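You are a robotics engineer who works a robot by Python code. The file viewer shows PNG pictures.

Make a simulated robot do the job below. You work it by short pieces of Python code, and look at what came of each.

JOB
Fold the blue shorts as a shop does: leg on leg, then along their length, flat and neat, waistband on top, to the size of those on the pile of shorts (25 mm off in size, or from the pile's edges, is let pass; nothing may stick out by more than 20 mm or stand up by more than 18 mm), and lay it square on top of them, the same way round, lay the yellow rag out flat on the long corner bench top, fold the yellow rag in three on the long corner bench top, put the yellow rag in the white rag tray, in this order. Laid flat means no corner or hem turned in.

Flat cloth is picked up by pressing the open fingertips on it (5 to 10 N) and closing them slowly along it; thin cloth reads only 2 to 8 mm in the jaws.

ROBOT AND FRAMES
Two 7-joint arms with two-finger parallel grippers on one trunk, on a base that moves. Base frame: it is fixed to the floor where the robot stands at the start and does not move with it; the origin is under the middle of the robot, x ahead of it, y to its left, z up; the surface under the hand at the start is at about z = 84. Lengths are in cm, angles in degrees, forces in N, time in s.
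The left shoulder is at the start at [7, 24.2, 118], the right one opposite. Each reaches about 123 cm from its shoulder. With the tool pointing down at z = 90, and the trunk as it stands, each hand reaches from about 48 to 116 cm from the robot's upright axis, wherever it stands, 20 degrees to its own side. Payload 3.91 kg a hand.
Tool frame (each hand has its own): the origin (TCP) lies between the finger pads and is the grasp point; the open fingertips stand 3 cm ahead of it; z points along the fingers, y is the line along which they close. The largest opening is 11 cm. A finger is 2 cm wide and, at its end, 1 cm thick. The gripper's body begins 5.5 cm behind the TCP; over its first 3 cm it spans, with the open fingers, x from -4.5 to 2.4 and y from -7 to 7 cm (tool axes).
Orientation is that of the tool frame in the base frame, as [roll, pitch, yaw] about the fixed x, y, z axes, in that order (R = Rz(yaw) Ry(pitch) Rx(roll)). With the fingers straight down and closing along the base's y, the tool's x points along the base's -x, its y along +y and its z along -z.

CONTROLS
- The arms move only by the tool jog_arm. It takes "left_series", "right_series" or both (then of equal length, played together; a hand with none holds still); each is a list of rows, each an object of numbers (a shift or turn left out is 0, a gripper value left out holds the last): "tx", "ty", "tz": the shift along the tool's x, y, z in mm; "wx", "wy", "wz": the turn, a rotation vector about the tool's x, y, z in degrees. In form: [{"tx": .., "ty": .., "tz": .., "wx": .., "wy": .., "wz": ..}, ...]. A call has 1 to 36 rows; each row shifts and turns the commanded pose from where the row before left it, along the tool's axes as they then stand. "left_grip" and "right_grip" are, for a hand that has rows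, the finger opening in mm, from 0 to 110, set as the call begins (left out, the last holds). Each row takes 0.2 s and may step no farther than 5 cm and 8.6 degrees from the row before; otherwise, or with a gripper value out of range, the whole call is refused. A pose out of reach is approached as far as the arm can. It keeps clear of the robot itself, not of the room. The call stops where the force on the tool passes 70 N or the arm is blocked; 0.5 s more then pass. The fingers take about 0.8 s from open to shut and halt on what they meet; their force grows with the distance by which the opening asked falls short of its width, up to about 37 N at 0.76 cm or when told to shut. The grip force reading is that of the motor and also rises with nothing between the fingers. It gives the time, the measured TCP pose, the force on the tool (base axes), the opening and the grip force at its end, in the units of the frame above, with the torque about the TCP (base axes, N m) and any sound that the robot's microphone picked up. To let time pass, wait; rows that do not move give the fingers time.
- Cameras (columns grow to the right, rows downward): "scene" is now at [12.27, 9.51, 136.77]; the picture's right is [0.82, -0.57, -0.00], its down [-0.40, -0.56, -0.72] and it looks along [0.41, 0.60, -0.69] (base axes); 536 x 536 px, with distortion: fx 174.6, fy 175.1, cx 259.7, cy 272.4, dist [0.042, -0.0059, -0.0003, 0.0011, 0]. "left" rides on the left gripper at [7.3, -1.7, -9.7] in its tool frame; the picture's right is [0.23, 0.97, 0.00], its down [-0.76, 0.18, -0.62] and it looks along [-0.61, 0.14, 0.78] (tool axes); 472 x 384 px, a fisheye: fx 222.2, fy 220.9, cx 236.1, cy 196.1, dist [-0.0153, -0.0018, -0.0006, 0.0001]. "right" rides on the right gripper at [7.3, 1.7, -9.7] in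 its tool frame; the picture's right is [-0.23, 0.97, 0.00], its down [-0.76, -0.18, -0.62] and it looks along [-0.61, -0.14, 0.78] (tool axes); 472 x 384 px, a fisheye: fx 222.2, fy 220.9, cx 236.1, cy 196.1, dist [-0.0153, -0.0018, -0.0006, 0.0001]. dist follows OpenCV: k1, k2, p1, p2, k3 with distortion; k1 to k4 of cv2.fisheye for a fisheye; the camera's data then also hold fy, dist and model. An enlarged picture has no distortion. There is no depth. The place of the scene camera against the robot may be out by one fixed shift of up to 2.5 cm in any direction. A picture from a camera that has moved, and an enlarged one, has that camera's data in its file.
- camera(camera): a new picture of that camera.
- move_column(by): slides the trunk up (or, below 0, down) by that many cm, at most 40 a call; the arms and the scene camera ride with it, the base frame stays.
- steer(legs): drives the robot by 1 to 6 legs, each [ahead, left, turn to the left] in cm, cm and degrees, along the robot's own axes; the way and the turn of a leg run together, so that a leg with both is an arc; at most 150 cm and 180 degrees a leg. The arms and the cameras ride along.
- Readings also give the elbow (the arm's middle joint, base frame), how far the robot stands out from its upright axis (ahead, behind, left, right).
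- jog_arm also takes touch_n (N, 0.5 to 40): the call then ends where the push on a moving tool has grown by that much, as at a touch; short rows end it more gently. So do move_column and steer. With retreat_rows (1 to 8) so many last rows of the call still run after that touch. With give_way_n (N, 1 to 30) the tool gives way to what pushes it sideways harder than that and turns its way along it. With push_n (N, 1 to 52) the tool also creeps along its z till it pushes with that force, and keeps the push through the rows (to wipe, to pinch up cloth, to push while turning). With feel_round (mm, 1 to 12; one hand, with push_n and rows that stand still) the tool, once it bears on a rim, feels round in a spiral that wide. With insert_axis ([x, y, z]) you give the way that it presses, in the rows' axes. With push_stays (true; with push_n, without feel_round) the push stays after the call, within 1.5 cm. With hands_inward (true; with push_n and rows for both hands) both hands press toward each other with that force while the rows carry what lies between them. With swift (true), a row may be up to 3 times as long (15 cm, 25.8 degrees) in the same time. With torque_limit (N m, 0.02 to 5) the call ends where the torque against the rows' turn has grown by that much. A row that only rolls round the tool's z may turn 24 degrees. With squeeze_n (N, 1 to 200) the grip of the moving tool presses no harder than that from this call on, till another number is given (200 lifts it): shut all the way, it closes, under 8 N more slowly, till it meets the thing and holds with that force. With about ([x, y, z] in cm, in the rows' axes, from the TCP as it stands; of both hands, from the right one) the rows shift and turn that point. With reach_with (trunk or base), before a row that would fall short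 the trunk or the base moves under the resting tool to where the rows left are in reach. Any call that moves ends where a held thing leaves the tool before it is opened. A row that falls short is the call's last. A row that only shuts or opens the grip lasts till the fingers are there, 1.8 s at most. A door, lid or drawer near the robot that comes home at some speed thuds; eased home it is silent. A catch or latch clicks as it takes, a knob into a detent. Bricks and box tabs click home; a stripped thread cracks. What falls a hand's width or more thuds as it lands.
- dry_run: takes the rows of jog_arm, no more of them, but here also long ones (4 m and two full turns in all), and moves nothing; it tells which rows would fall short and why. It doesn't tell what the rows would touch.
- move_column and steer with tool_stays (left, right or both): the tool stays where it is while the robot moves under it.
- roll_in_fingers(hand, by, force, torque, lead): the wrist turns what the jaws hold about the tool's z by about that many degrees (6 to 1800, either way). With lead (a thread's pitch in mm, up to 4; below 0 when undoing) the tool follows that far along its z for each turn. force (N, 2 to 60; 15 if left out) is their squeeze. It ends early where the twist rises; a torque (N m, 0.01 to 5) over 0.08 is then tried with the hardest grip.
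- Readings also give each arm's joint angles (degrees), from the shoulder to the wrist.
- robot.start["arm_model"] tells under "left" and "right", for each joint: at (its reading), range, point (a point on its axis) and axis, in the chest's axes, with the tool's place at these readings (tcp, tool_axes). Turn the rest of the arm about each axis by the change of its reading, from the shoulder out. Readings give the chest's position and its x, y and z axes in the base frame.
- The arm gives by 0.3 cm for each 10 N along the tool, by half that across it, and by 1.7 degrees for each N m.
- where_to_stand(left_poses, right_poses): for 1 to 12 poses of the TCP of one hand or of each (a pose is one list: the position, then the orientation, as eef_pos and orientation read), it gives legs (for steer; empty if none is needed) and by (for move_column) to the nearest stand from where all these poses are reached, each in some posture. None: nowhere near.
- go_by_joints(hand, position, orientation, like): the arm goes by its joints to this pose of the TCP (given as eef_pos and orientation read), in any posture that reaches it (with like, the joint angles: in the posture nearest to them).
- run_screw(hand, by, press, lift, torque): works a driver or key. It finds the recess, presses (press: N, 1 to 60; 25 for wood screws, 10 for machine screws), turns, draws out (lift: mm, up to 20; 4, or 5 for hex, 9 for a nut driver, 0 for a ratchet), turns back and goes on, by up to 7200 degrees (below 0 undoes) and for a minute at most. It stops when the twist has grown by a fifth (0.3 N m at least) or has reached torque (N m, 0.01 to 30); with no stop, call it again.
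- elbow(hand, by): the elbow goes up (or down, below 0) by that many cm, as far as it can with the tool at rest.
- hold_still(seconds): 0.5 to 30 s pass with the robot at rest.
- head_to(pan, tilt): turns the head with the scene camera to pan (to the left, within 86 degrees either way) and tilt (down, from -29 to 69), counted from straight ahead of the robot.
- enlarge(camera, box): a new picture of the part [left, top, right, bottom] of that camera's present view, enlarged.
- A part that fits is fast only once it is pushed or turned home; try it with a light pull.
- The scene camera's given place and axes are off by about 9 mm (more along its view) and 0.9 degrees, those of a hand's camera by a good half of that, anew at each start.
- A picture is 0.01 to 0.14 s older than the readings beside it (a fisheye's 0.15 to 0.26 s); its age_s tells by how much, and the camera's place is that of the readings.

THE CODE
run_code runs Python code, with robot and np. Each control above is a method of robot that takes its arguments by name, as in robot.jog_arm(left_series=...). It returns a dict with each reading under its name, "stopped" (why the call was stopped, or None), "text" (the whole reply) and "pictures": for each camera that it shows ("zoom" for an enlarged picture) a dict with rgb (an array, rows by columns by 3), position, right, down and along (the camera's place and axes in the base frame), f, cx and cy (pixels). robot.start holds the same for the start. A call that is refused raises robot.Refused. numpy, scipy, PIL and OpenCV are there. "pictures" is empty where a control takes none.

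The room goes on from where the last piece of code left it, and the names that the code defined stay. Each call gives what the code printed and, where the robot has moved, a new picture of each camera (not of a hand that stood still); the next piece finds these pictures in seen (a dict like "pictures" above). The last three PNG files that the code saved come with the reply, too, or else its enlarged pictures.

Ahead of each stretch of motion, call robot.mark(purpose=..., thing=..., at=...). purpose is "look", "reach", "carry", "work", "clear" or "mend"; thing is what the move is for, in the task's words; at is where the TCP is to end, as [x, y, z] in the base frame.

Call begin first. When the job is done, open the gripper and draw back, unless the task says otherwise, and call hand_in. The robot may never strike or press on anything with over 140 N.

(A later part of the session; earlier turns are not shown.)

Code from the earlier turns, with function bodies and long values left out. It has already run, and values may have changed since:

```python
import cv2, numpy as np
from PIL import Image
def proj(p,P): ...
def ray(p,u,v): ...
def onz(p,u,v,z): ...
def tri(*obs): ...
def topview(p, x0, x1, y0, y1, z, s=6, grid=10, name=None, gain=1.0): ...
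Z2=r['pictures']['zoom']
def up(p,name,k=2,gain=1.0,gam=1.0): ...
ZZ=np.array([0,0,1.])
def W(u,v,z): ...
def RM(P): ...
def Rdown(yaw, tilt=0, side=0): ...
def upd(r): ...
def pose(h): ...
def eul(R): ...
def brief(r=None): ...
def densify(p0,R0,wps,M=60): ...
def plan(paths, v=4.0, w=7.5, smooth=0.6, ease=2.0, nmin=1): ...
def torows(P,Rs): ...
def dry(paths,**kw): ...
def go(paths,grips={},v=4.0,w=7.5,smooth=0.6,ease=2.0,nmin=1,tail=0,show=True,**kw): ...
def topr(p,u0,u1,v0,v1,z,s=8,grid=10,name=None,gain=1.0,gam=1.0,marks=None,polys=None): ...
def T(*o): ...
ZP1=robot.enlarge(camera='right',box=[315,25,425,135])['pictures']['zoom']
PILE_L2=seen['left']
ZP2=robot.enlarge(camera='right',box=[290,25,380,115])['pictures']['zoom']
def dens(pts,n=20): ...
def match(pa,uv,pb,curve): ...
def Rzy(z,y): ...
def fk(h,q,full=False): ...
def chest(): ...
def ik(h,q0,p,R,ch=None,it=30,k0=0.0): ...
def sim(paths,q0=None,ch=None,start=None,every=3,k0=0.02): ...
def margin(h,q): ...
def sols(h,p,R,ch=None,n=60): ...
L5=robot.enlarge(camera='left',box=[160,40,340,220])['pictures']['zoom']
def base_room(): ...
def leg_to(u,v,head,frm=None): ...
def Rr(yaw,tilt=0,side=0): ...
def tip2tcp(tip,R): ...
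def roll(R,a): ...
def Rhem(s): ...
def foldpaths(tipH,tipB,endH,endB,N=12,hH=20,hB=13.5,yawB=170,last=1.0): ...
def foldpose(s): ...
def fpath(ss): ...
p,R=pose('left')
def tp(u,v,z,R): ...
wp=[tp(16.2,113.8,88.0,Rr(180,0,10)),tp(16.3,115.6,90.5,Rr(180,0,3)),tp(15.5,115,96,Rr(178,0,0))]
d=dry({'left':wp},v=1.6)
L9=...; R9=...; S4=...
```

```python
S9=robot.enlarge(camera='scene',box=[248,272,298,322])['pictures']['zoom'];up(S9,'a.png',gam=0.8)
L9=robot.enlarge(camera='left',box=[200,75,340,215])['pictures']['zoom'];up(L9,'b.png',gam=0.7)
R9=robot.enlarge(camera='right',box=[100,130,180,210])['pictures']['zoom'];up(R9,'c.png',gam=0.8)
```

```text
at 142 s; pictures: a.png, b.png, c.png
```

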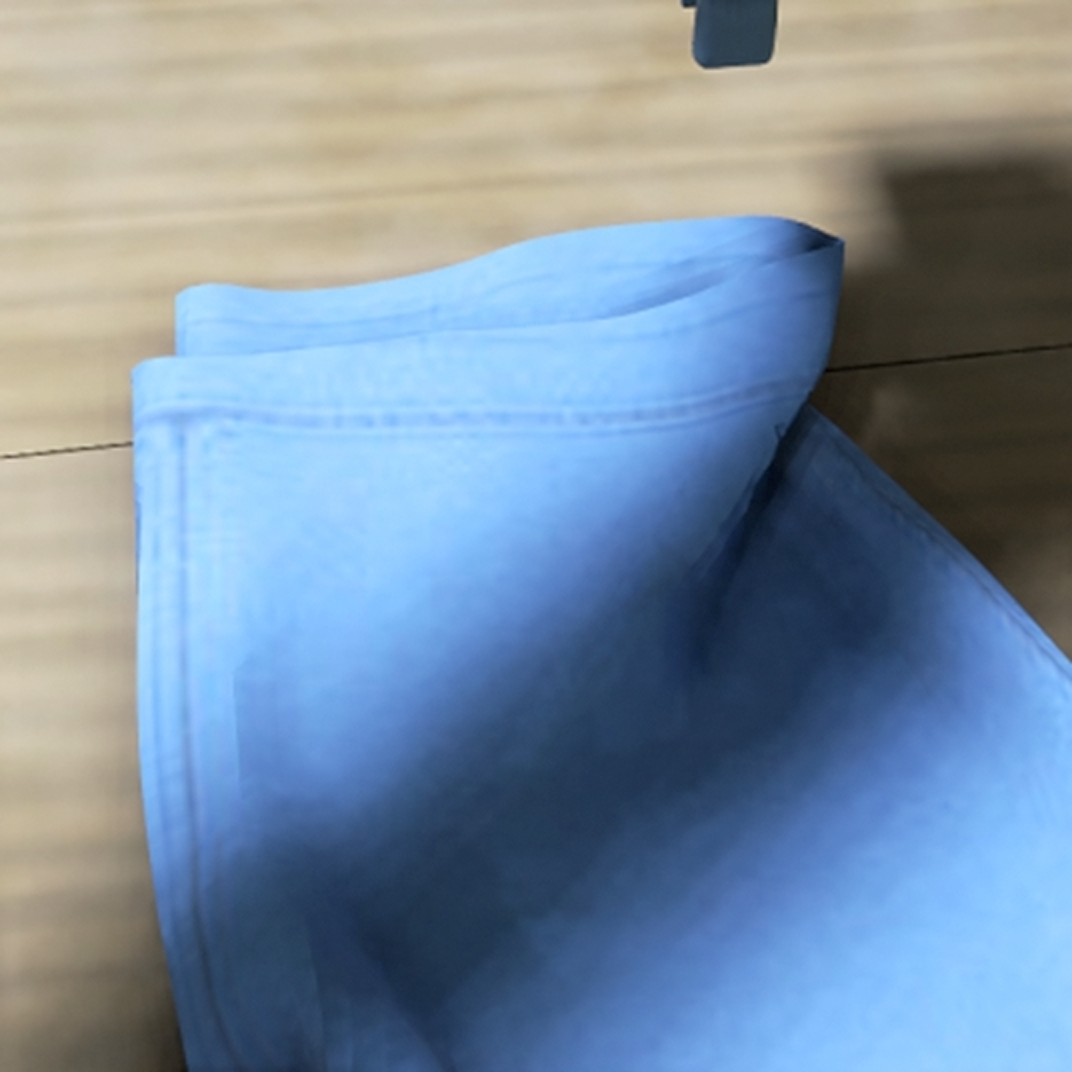

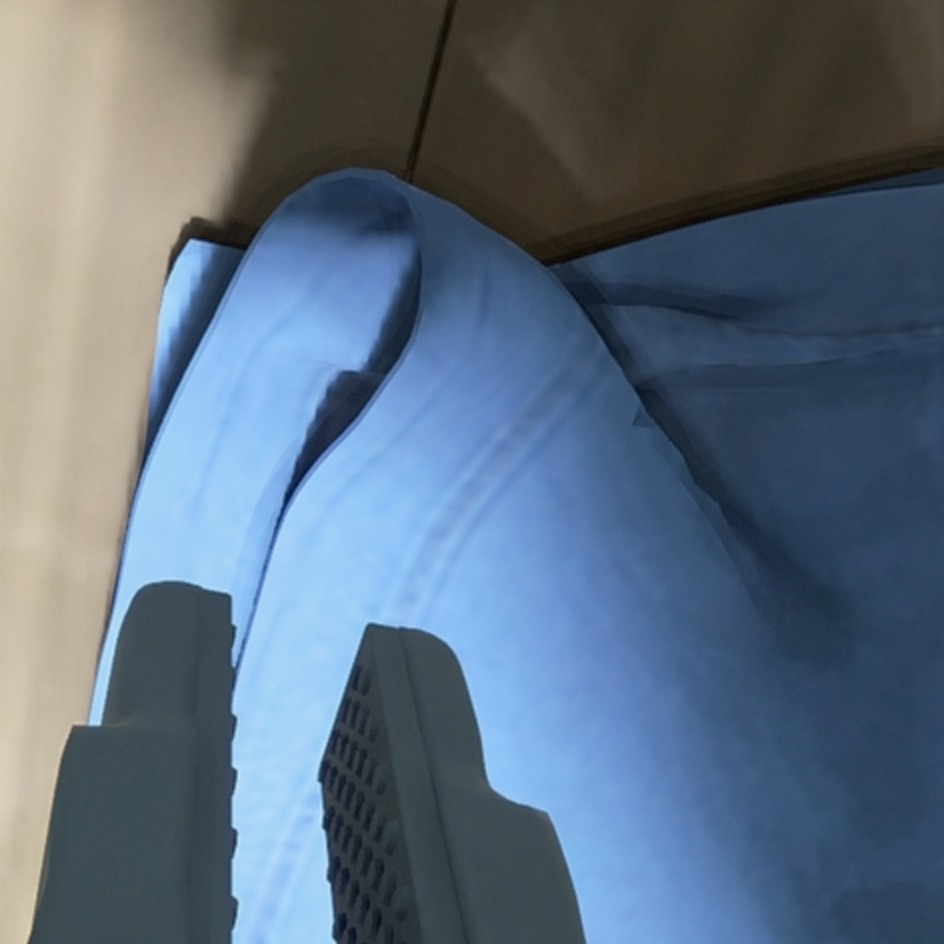

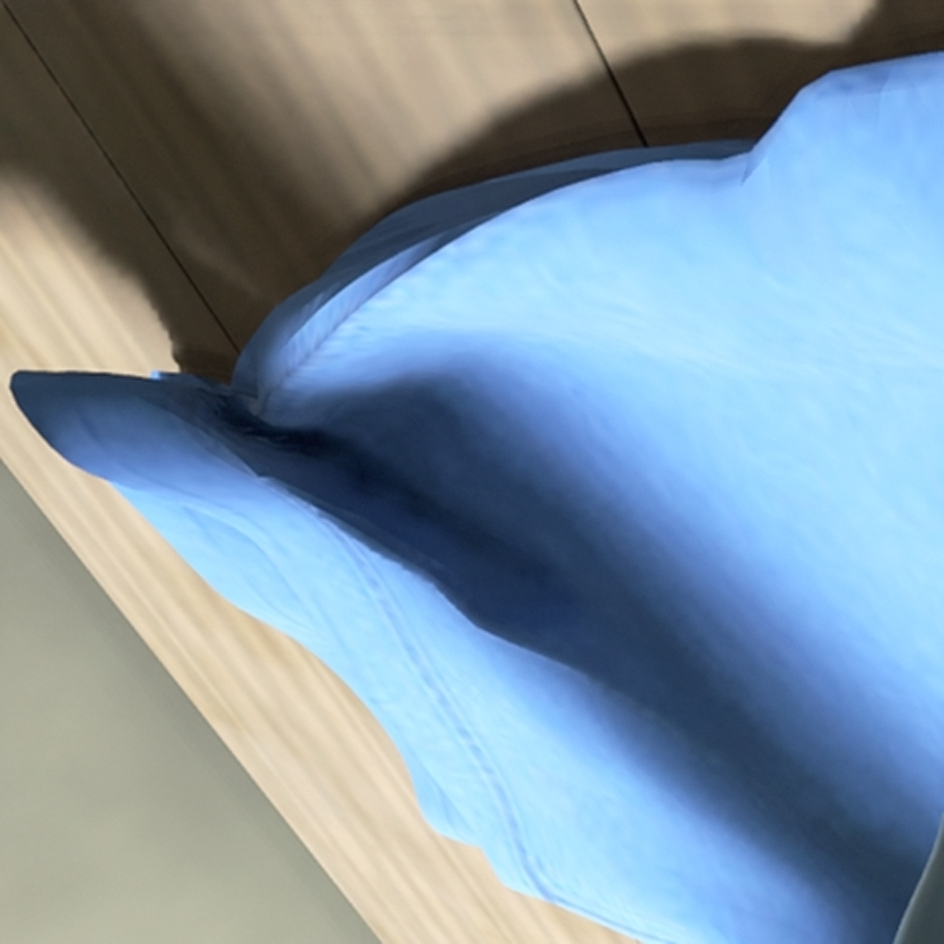

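```python
def shifted(p,d):
    q=dict(p);q['position']=np.asarray(p['position'])+d;return q
S9c=shifted(S9,W(0.9,-1.1,0))
print('tip',T((R9,12/2,378/2),(L9,385/2,175/2)),T((S9c,843/2,240/2),(L9,385/2,175/2)))
print('hip pucker',T((R9,258/2,408/2),(L9,620/2,365/2)),T((S9c,808/2,405/2),(L9,620/2,365/2)))
print('bottom corner',T((R9,153/2,374/2),(L9,190/2,240/2)))
print('band seam',T((S9c,690/2,412/2),(L9,430/2,560/2)))
a=topr(L9,5,25,100,122,86,s=36,grid=2,gam=0.7);b=topr(S9c,5,25,100,122,86,s=36,grid=2,gam=0.7)
Image.fromarray(np.hstack([a,b])).save('a.png');print(RM(L9['position']))
```

```text
tip (array([ 19.64, 113.06,  88.34]), [0.13, 0.13]) (array([ 19.61, 113.12,  88.97]), [0.01, 0.01])
hip pucker (array([ 17.52, 107.82,  86.18]), [0.5, 0.5]) (array([ 17.46, 108.23,  87.79]), [0.05, 0.05])
bottom corner (array([ 17.38, 115.8 ,  84.64]), [0.17, 0.17])
band seam (array([ 13.77, 109.74,  86.96]), [0.89, 0.89])
[ 22.69 115.85 109.18]
at 142 s; pictures: a.png
```

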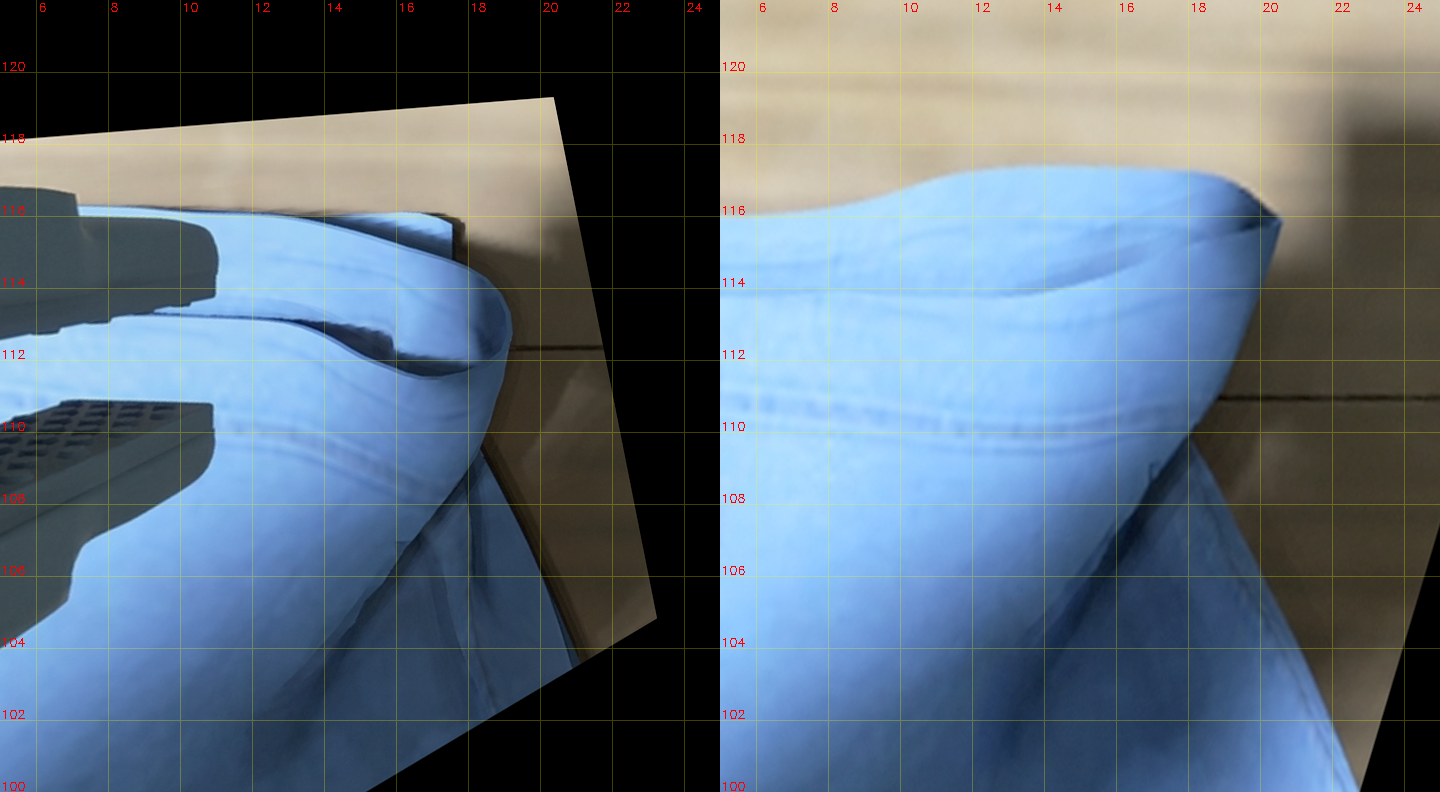

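```python
vf=88.8
RL0=Rr(0);RR0=Rr(180)
pre={'left':[(W(8,102,103),Rr(90)),(W(3.3,vf,99),RL0)],'right':[(W(25,78,101),Rr(180,0,-12)),(W(20.7,vf,99),RR0)]}
dn2={h:pre[h]+[(pre[h][-1][0]-ZZ*11,pre[h][-1][1])] for h in pre}
d=dry(dn2);_=sim(dn2)
if 'every row' in d['text']:
    robot.mark(purpose='reach',thing='blue shorts (second fold line)',at=[float(x) for x in W(3.3,vf,87.8)])
    r=go(pre,grips={'left':84,'right':84},v=4,w=8.3)
    PL=seen['left'] if False else robot.camera(camera='left')['pictures']['left'];PR=robot.camera(camera='right')['pictures']['right']
    a=topr(PL,-10,32,64,122,85.3,s=14,grid=2,gam=0.8);b=topr(PR,-10,32,64,122,85.3,s=14,grid=2,gam=0.8)
    Image.fromarray(np.hstack([a,b])).save('a.png')
```

```text
29 rows: every row is in reach
left 0.0 err 0.0 [  86.   -1. -121.   55.  106.  -61.  148.] elbow [-21.  89. 141.] wrist [ 15. 114. 118.]
left 1.0 err 0.0 [  87.   15. -113.   86.   89.  -66.   80.] elbow [-36.  90. 142.] wrist [  8. 102. 122.]
left 2.0 err 0.0 [  82.   22. -112.  104.   75.  -68.    4.] elbow [-43.  89. 138.] wrist [  3.  89. 118.]
left 3.0 err 0.0 [  70.   21. -109.   97.   67.  -67.    1.] elbow [-42.  86. 128.] wrist [  3.  89. 107.]
right 0.0 err 0.0 [ 18.  73. -65. 140.  14. -65. -20.] elbow [ 67.  31. 128.] wrist [ 26.  56. 114.]
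right 1.0 err 0.0 [ 36.  61. -63. 128.  48. -81. -35.] elbow [ 63.  42. 123.] wrist [ 25.  74. 120.]
right 2.0 err 0.0 [ 49.  48. -71. 110.  61. -88. -39.] elbow [ 57.  55. 122.] wrist [ 21.  89. 118.]
right 3.0 err 0.0 [ 45.  46. -75. 103.  56. -80. -42.] elbow [ 55.  54. 118.] wrist [ 21.  89. 107.]
t 148.0 stopped None
  left pos [21.56, 86.16, 98.72] room [ 3.18 88.76 98.72] ori [179.9, -0.2, 167.9] F [0.0, -0.6, 0.6] w 8.45 gf 0.1 
     q [94.8, 14.7, -127.8, 105.3, 83.7, -53.5, 8.7] elbow [-36.95  90.11 148.51]
  right pos [38.52, 82.62, 98.93] room [20.5  88.82 98.93] ori [-179.6, 0.0, -12.0] F [0.2, -0.2, 0.1] w 8.37 gf 0.2 
     q [43.3, 47.6, -62.8, 112.0, 58.0, -91.3, -41.0] elbow [ 55.98  52.53 118.99]
  robot [-4.85, 27.45, 70.6] chest [-3.83, 28.62, 146.12]
at 148 s; pictures: scene, right, left, a.png
```

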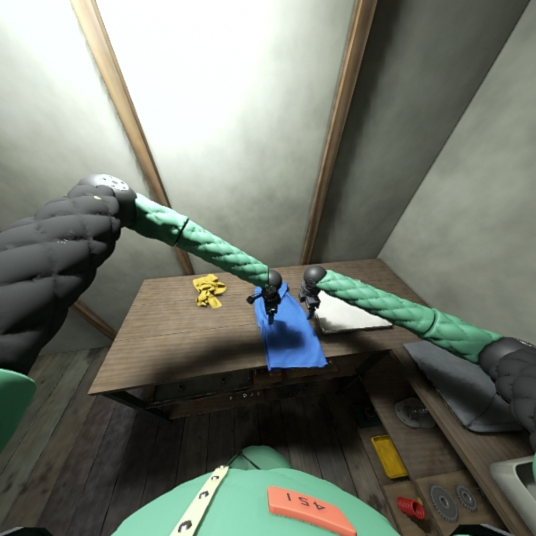

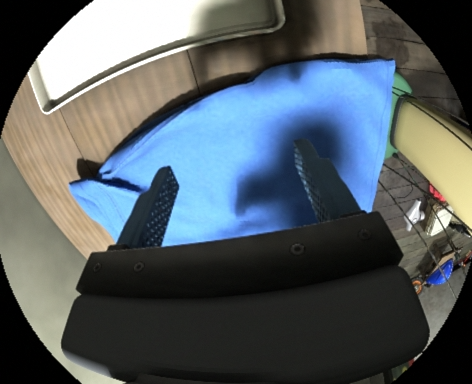

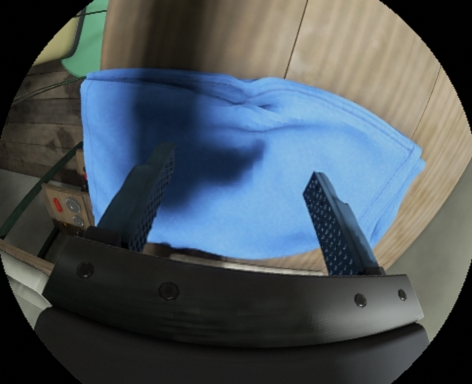

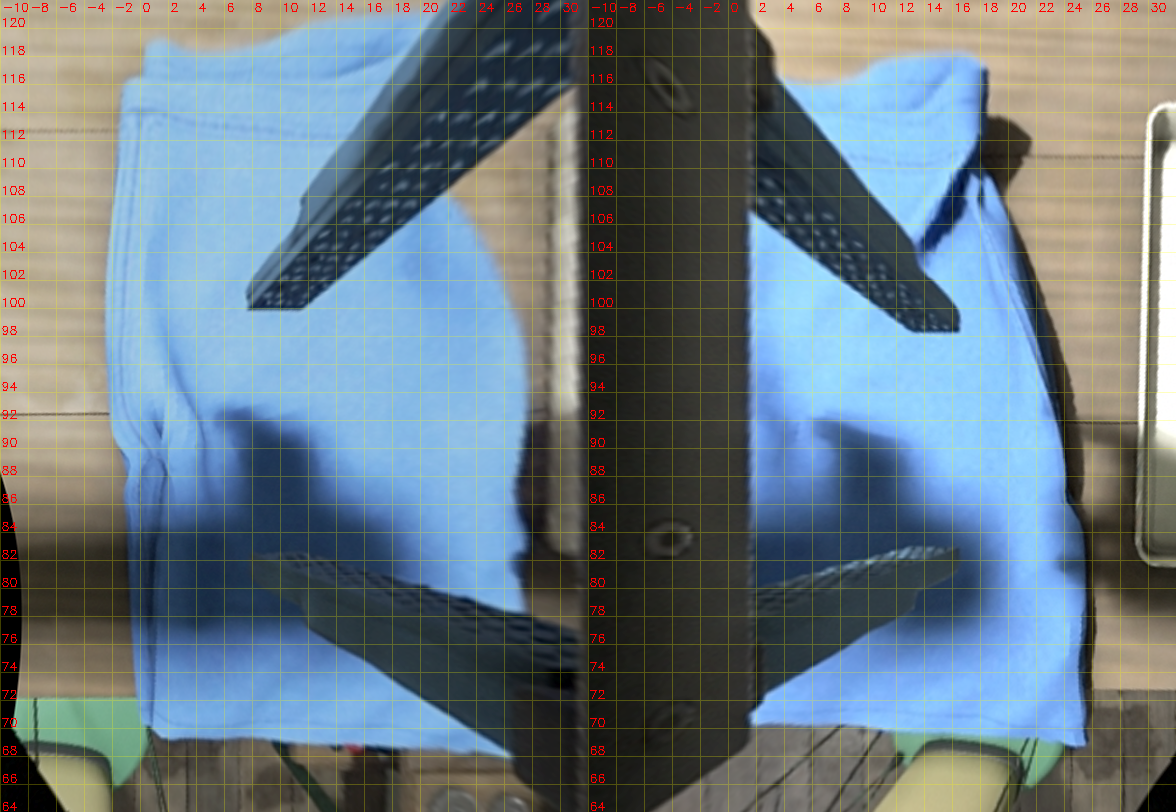

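```python
ims=[topr(p,55,97,36,78,86.3,s=12,grid=2,gam=0.8) for p in (ZP1,ZP2,PILE_L2,L5)]
Image.fromarray(np.vstack([np.hstack(ims[:2]),np.hstack(ims[2:])])).save('a.png')
up(ZP1,'b.png',gam=0.8);up(ZP2,'c.png',gam=0.8)
for p in (ZP1,ZP2,PILE_L2,L5,Z2): print(RM(p['position']))
```

```text
[ 61.98  19.88 143.31]
[ 62.05  19.96 172.15]
[ 23.9   68.13 153.68]
[ 52.12  33.55 160.76]
[ 64.7   15.97 122.73]
at 148 s; pictures: a.png, b.png, c.png
```

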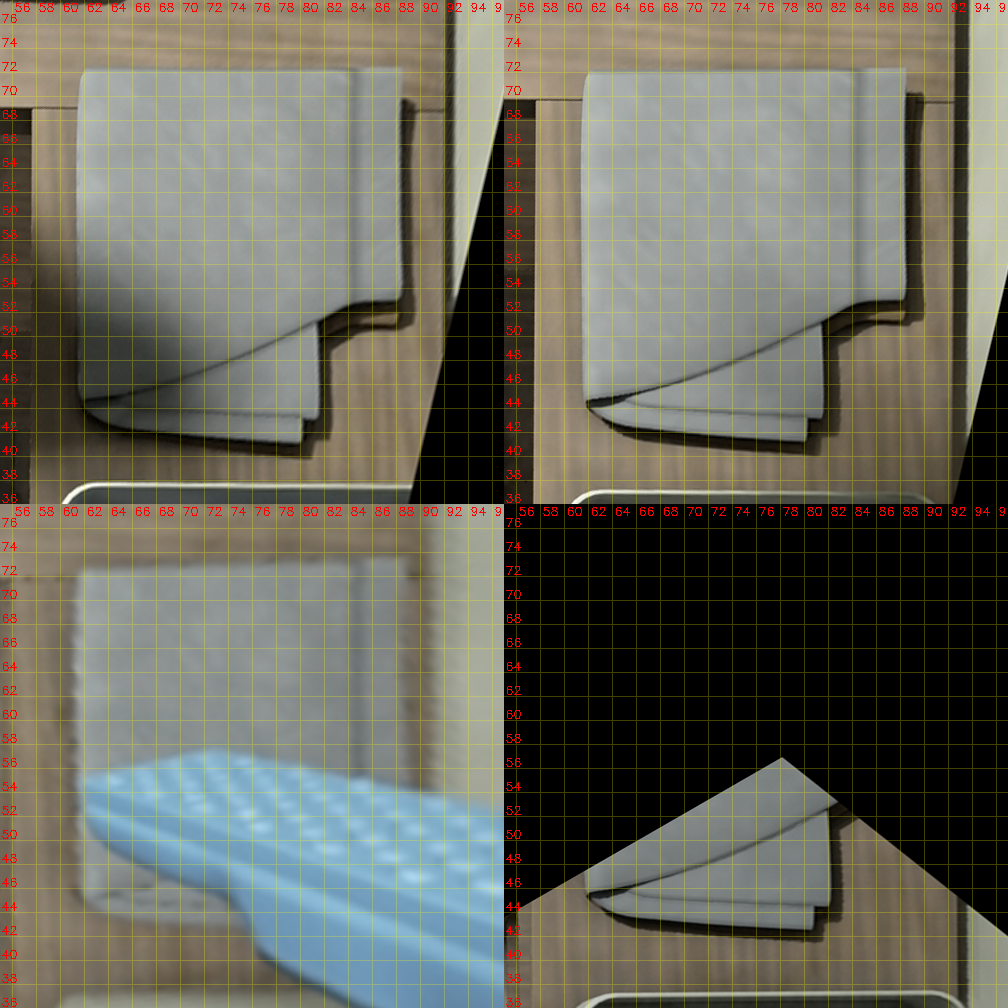

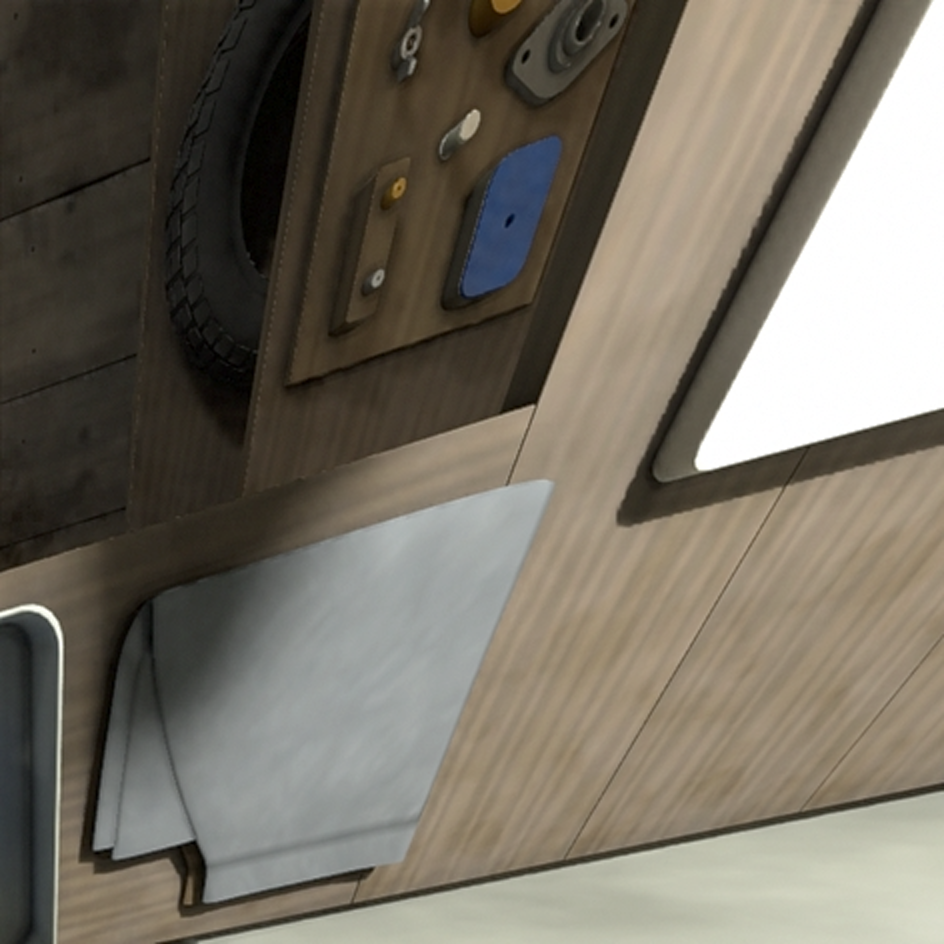

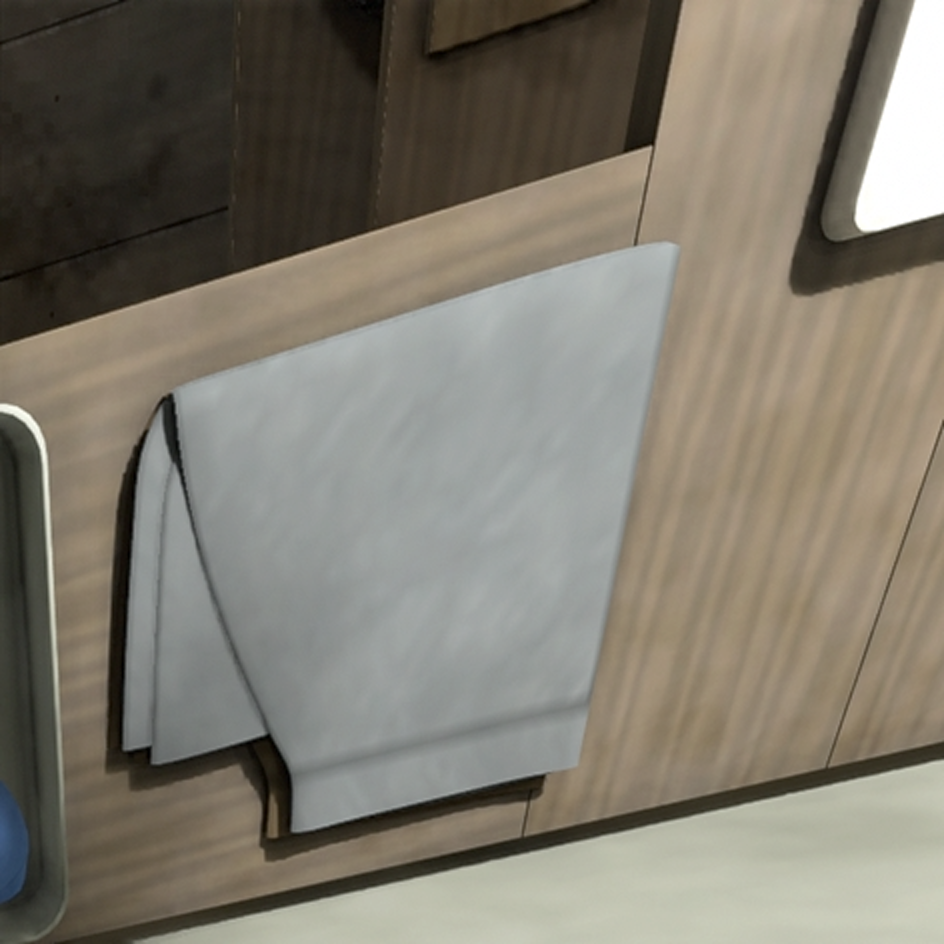

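```python
RL0=Rr(-3.5);RR0=Rr(176.5)
gl=W(3.4,89.7,0);gr=W(20.5,88.65,0)
r=go({'left':[(gl+ZZ*89.0,RL0)],'right':[(gr+ZZ*89.0,RR0)]},v=2.5,show=False)
r=go({'left':[(gl+ZZ*87.2,RL0)],'right':[(gr+ZZ*87.2,RR0)]},v=0.45,ease=0,touch_n=4)
r=upd(robot.jog_arm(left_series=[{'tx':0}]*4,right_series=[{'tx':0}]*4,push_n=8));brief(r)
up(robot.camera(camera='left')['pictures']['left'],'a.png',gam=0.8);up(robot.camera(camera='right')['pictures']['right'],'b.png',gam=0.8)
```

```text
t 151.6 stopped stopped in row 5 (right hand): the force on the tool changed by as much as was asked; the commanded pose now lies on the row's line, as far along as the tool got
  left pos [22.14, 87.02, 87.57] room [ 3.56 89.72 87.57] ori [-179.8, -0.1, 164.2] F [0.0, -0.6, 1.2] w 8.45 gf 0.1 
     q [82.9, 13.9, -126.4, 95.7, 76.5, -53.2, 2.3] elbow [-36.61  89.22 137.67]
  right pos [38.55, 82.45, 87.69] room [20.57 88.66 87.69] ori [-179.9, -0.3, -15.7] F [0.3, -0.6, 2.2] w 8.37 gf 0.0 
     q [38.1, 44.7, -65.9, 103.5, 51.9, -83.3, -40.5] elbow [ 53.2   51.21 115.29]
  robot [-4.85, 27.45, 70.6] chest [-3.88, 28.55, 146.43]
t 152.6 stopped None
  left pos [21.99, 87.0, 87.4] room [ 3.42 89.67 87.4 ] ori [-180.0, 0.1, 164.2] F [-0.9, -1.4, 10.3] w 8.45 gf 0.0 
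     q [82.7, 13.9, -126.3, 95.4, 76.4, -53.1, 2.2] elbow [-36.64  89.28 137.35]
  right pos [38.49, 82.49, 87.52] room [20.5  88.69 87.52] ori [-179.8, -0.3, -15.8] F [1.4, -2.8, 9.5] w 8.37 gf 0.1 
     q [38.0, 44.5, -66.0, 103.2, 51.8, -83.1, -40.6] elbow [ 53.28  51.59 115.22]
  robot [-4.85, 27.45, 70.6] chest [-4.11, 28.51, 146.51]
at 153 s; pictures: scene, right, left, a.png, b.png
```

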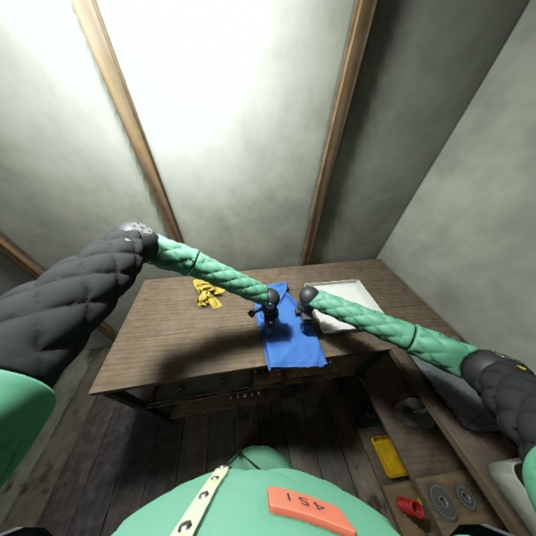

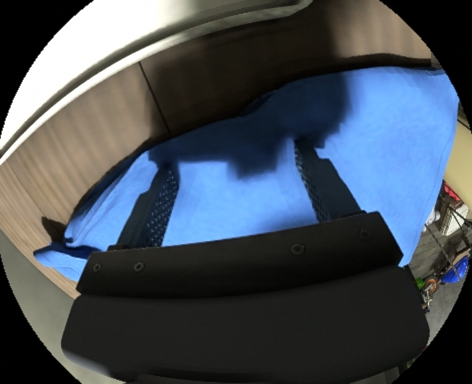

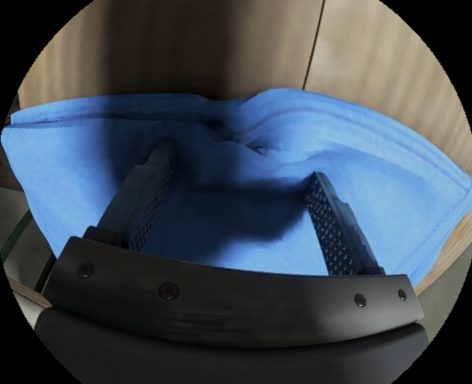

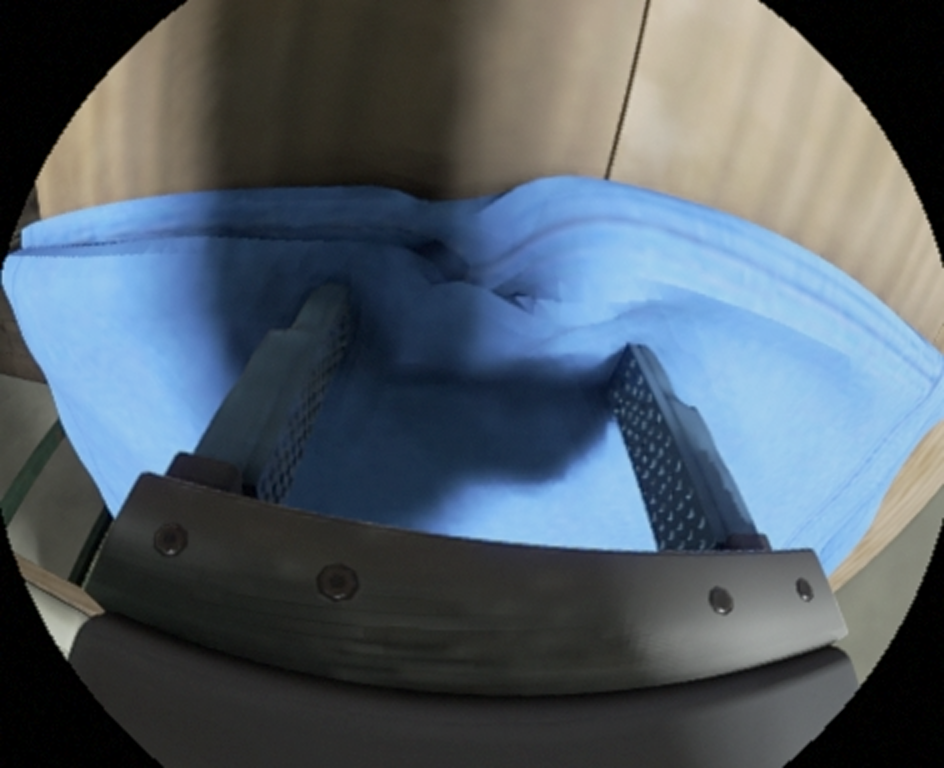

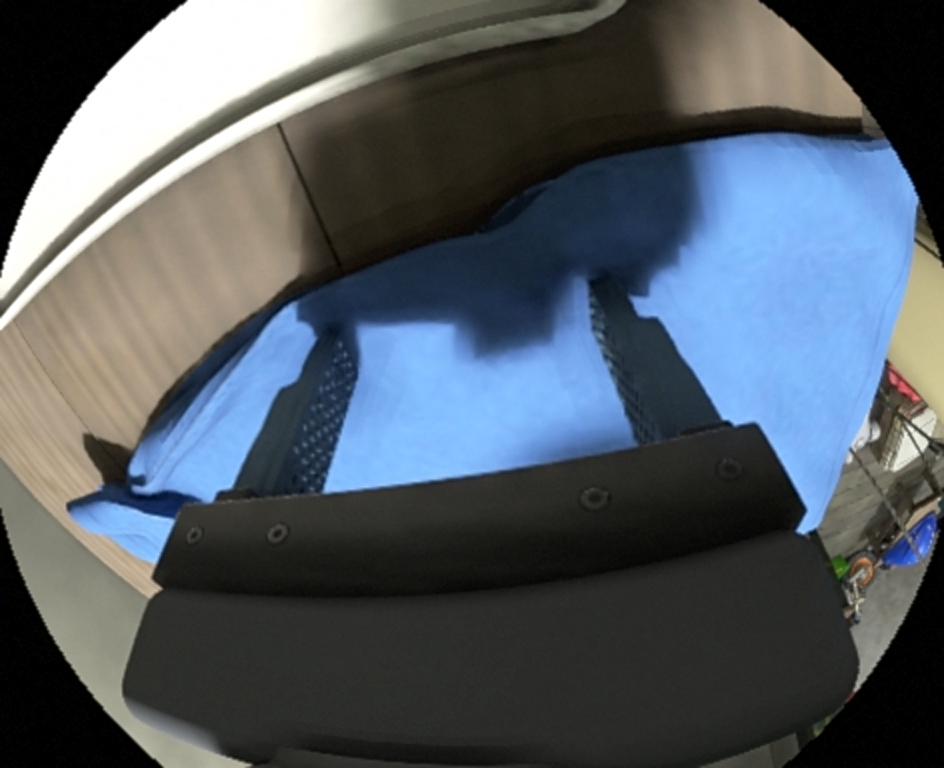

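```python
S_before=robot.enlarge(camera='scene',box=[230,260,370,400])['pictures']['zoom']
Z0=[{'tx':0}]
r=upd(robot.jog_arm(left_series=Z0*3,right_series=Z0*3,push_n=8,left_grip=50,right_grip=50,squeeze_n=36));brief(r)
S4=robot.enlarge(camera='scene',box=[230,260,370,400])['pictures']['zoom']
Image.fromarray(np.hstack([topr(p,-12,32,62,124,84.8,s=13,grid=5,gam=0.7) for p in (S_before,S4)])).save('c.png')
up(robot.camera(camera='left')['pictures']['left'],'a.png',gam=0.7);up(robot.camera(camera='right')['pictures']['right'],'b.png',gam=0.7)
```

```text
t 154.8 stopped None
  left pos [22.04, 87.01, 87.43] room [ 3.47 89.69 87.43] ori [179.9, 0.0, 163.9] F [0.4, -0.2, 6.2] w 5.04 gf 1.2 
     q [82.6, 13.9, -126.3, 95.5, 76.2, -53.3, 2.2] elbow [-36.64  89.28 137.35]
  right pos [38.52, 82.51, 87.54] room [20.52 88.72 87.54] ori [-179.6, 0.0, -15.4] F [-0.9, 0.7, 7.0] w 4.98 gf 1.5 
     q [38.0, 44.7, -65.9, 103.4, 51.8, -82.8, -40.9] elbow [ 53.36  51.17 115.41]
  robot [-4.85, 27.45, 70.6] chest [-4.09, 28.55, 146.49]
at 155 s; pictures: scene, right, left, c.png, a.png, b.png
```

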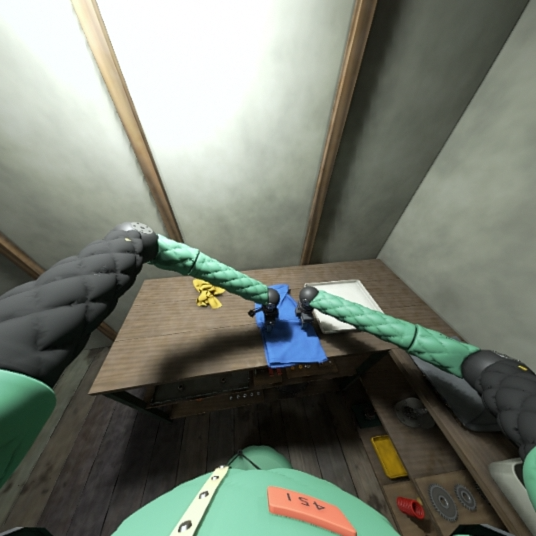

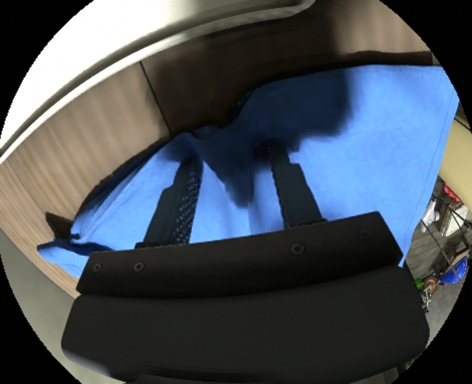

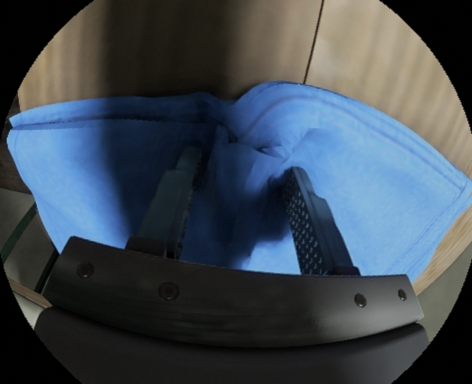

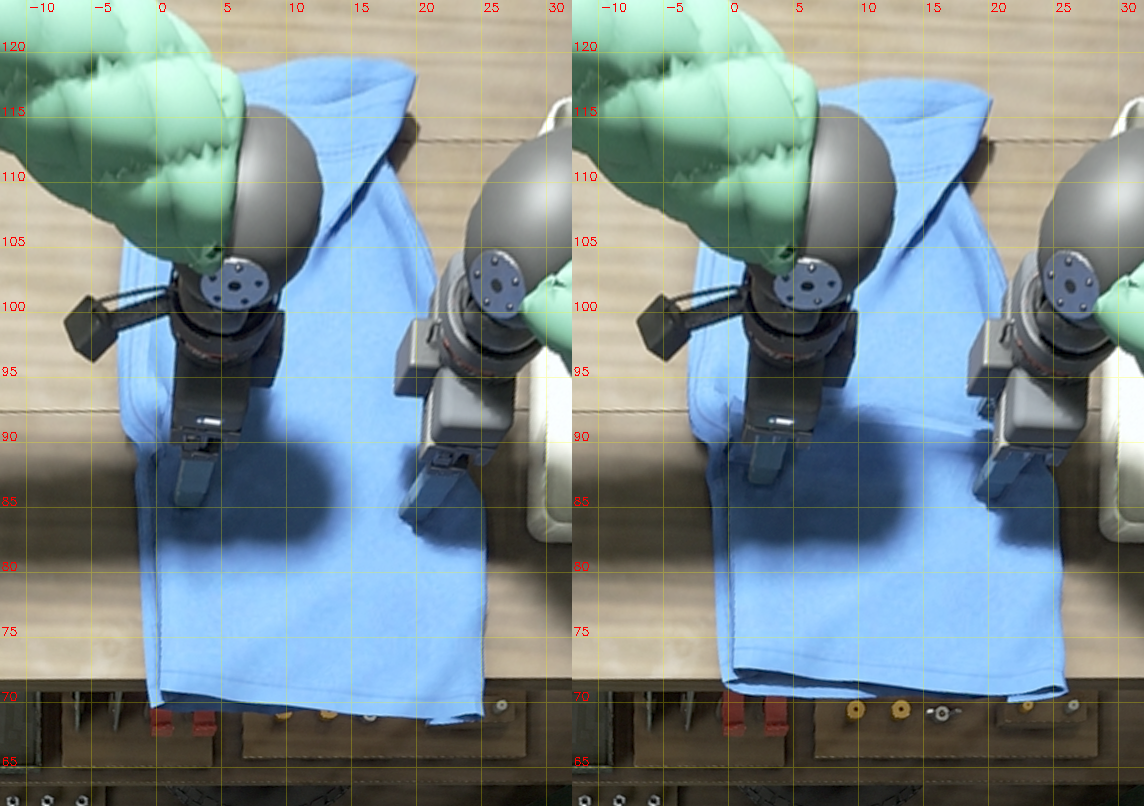

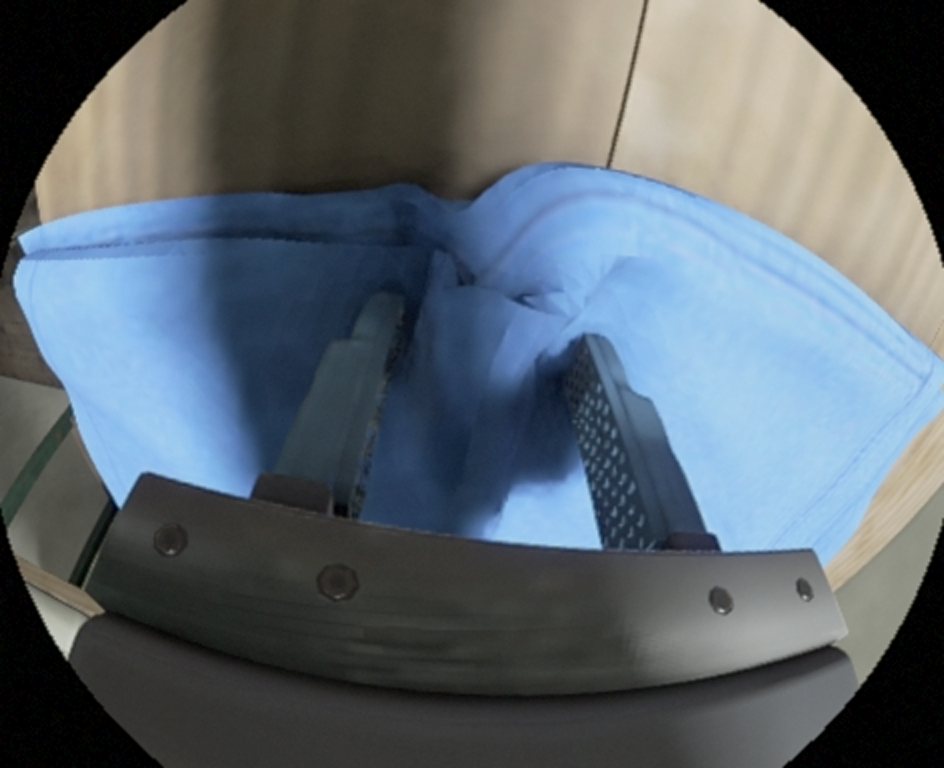

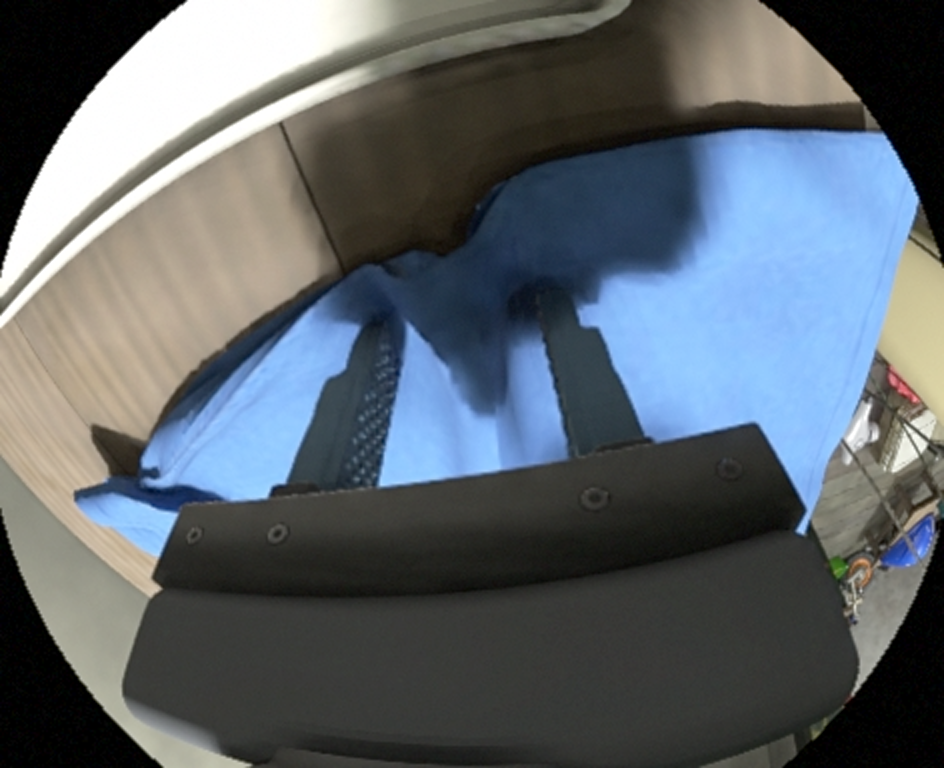

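```python
r=upd(robot.jog_arm(left_series=Z0*6,right_series=Z0*6,push_n=8,left_grip=0,right_grip=0,squeeze_n=37));brief(r)
S4=robot.enlarge(camera='scene',box=[230,260,370,400])['pictures']['zoom']
Image.fromarray(np.hstack([topr(p,-12,32,62,124,84.8,s=13,grid=5,gam=0.7) for p in (S_before,S4)])).save('c.png')
up(robot.enlarge(camera='left',box=[150,60,330,240])['pictures']['zoom'],'a.png',gam=0.6);up(robot.enlarge(camera='right',box=[140,60,320,240])['pictures']['zoom'],'b.png',gam=0.6)
```

```text
t 157.4 stopped None
  left pos [22.1, 87.13, 87.5] room [ 3.5  89.82 87.5 ] ori [180.0, 0.0, 164.2] F [0.2, -1.4, 9.2] w 1.02 gf 36.3 
     q [82.5, 14.0, -126.0, 95.4, 76.1, -53.4, 2.3] elbow [-36.5   89.16 137.46]
  right pos [38.6, 82.46, 87.71] room [20.61 88.68 87.71] ori [-179.7, 0.0, -15.4] F [0.6, 0.1, 8.6] w 0.84 gf 36.1 
     q [38.0, 44.6, -65.8, 103.4, 51.9, -83.0, -40.9] elbow [ 53.36  51.17 115.41]
  robot [-4.85, 27.45, 70.6] chest [-4.12, 28.51, 146.5]
at 158 s; pictures: scene, right, left, c.png, a.png, b.png
```

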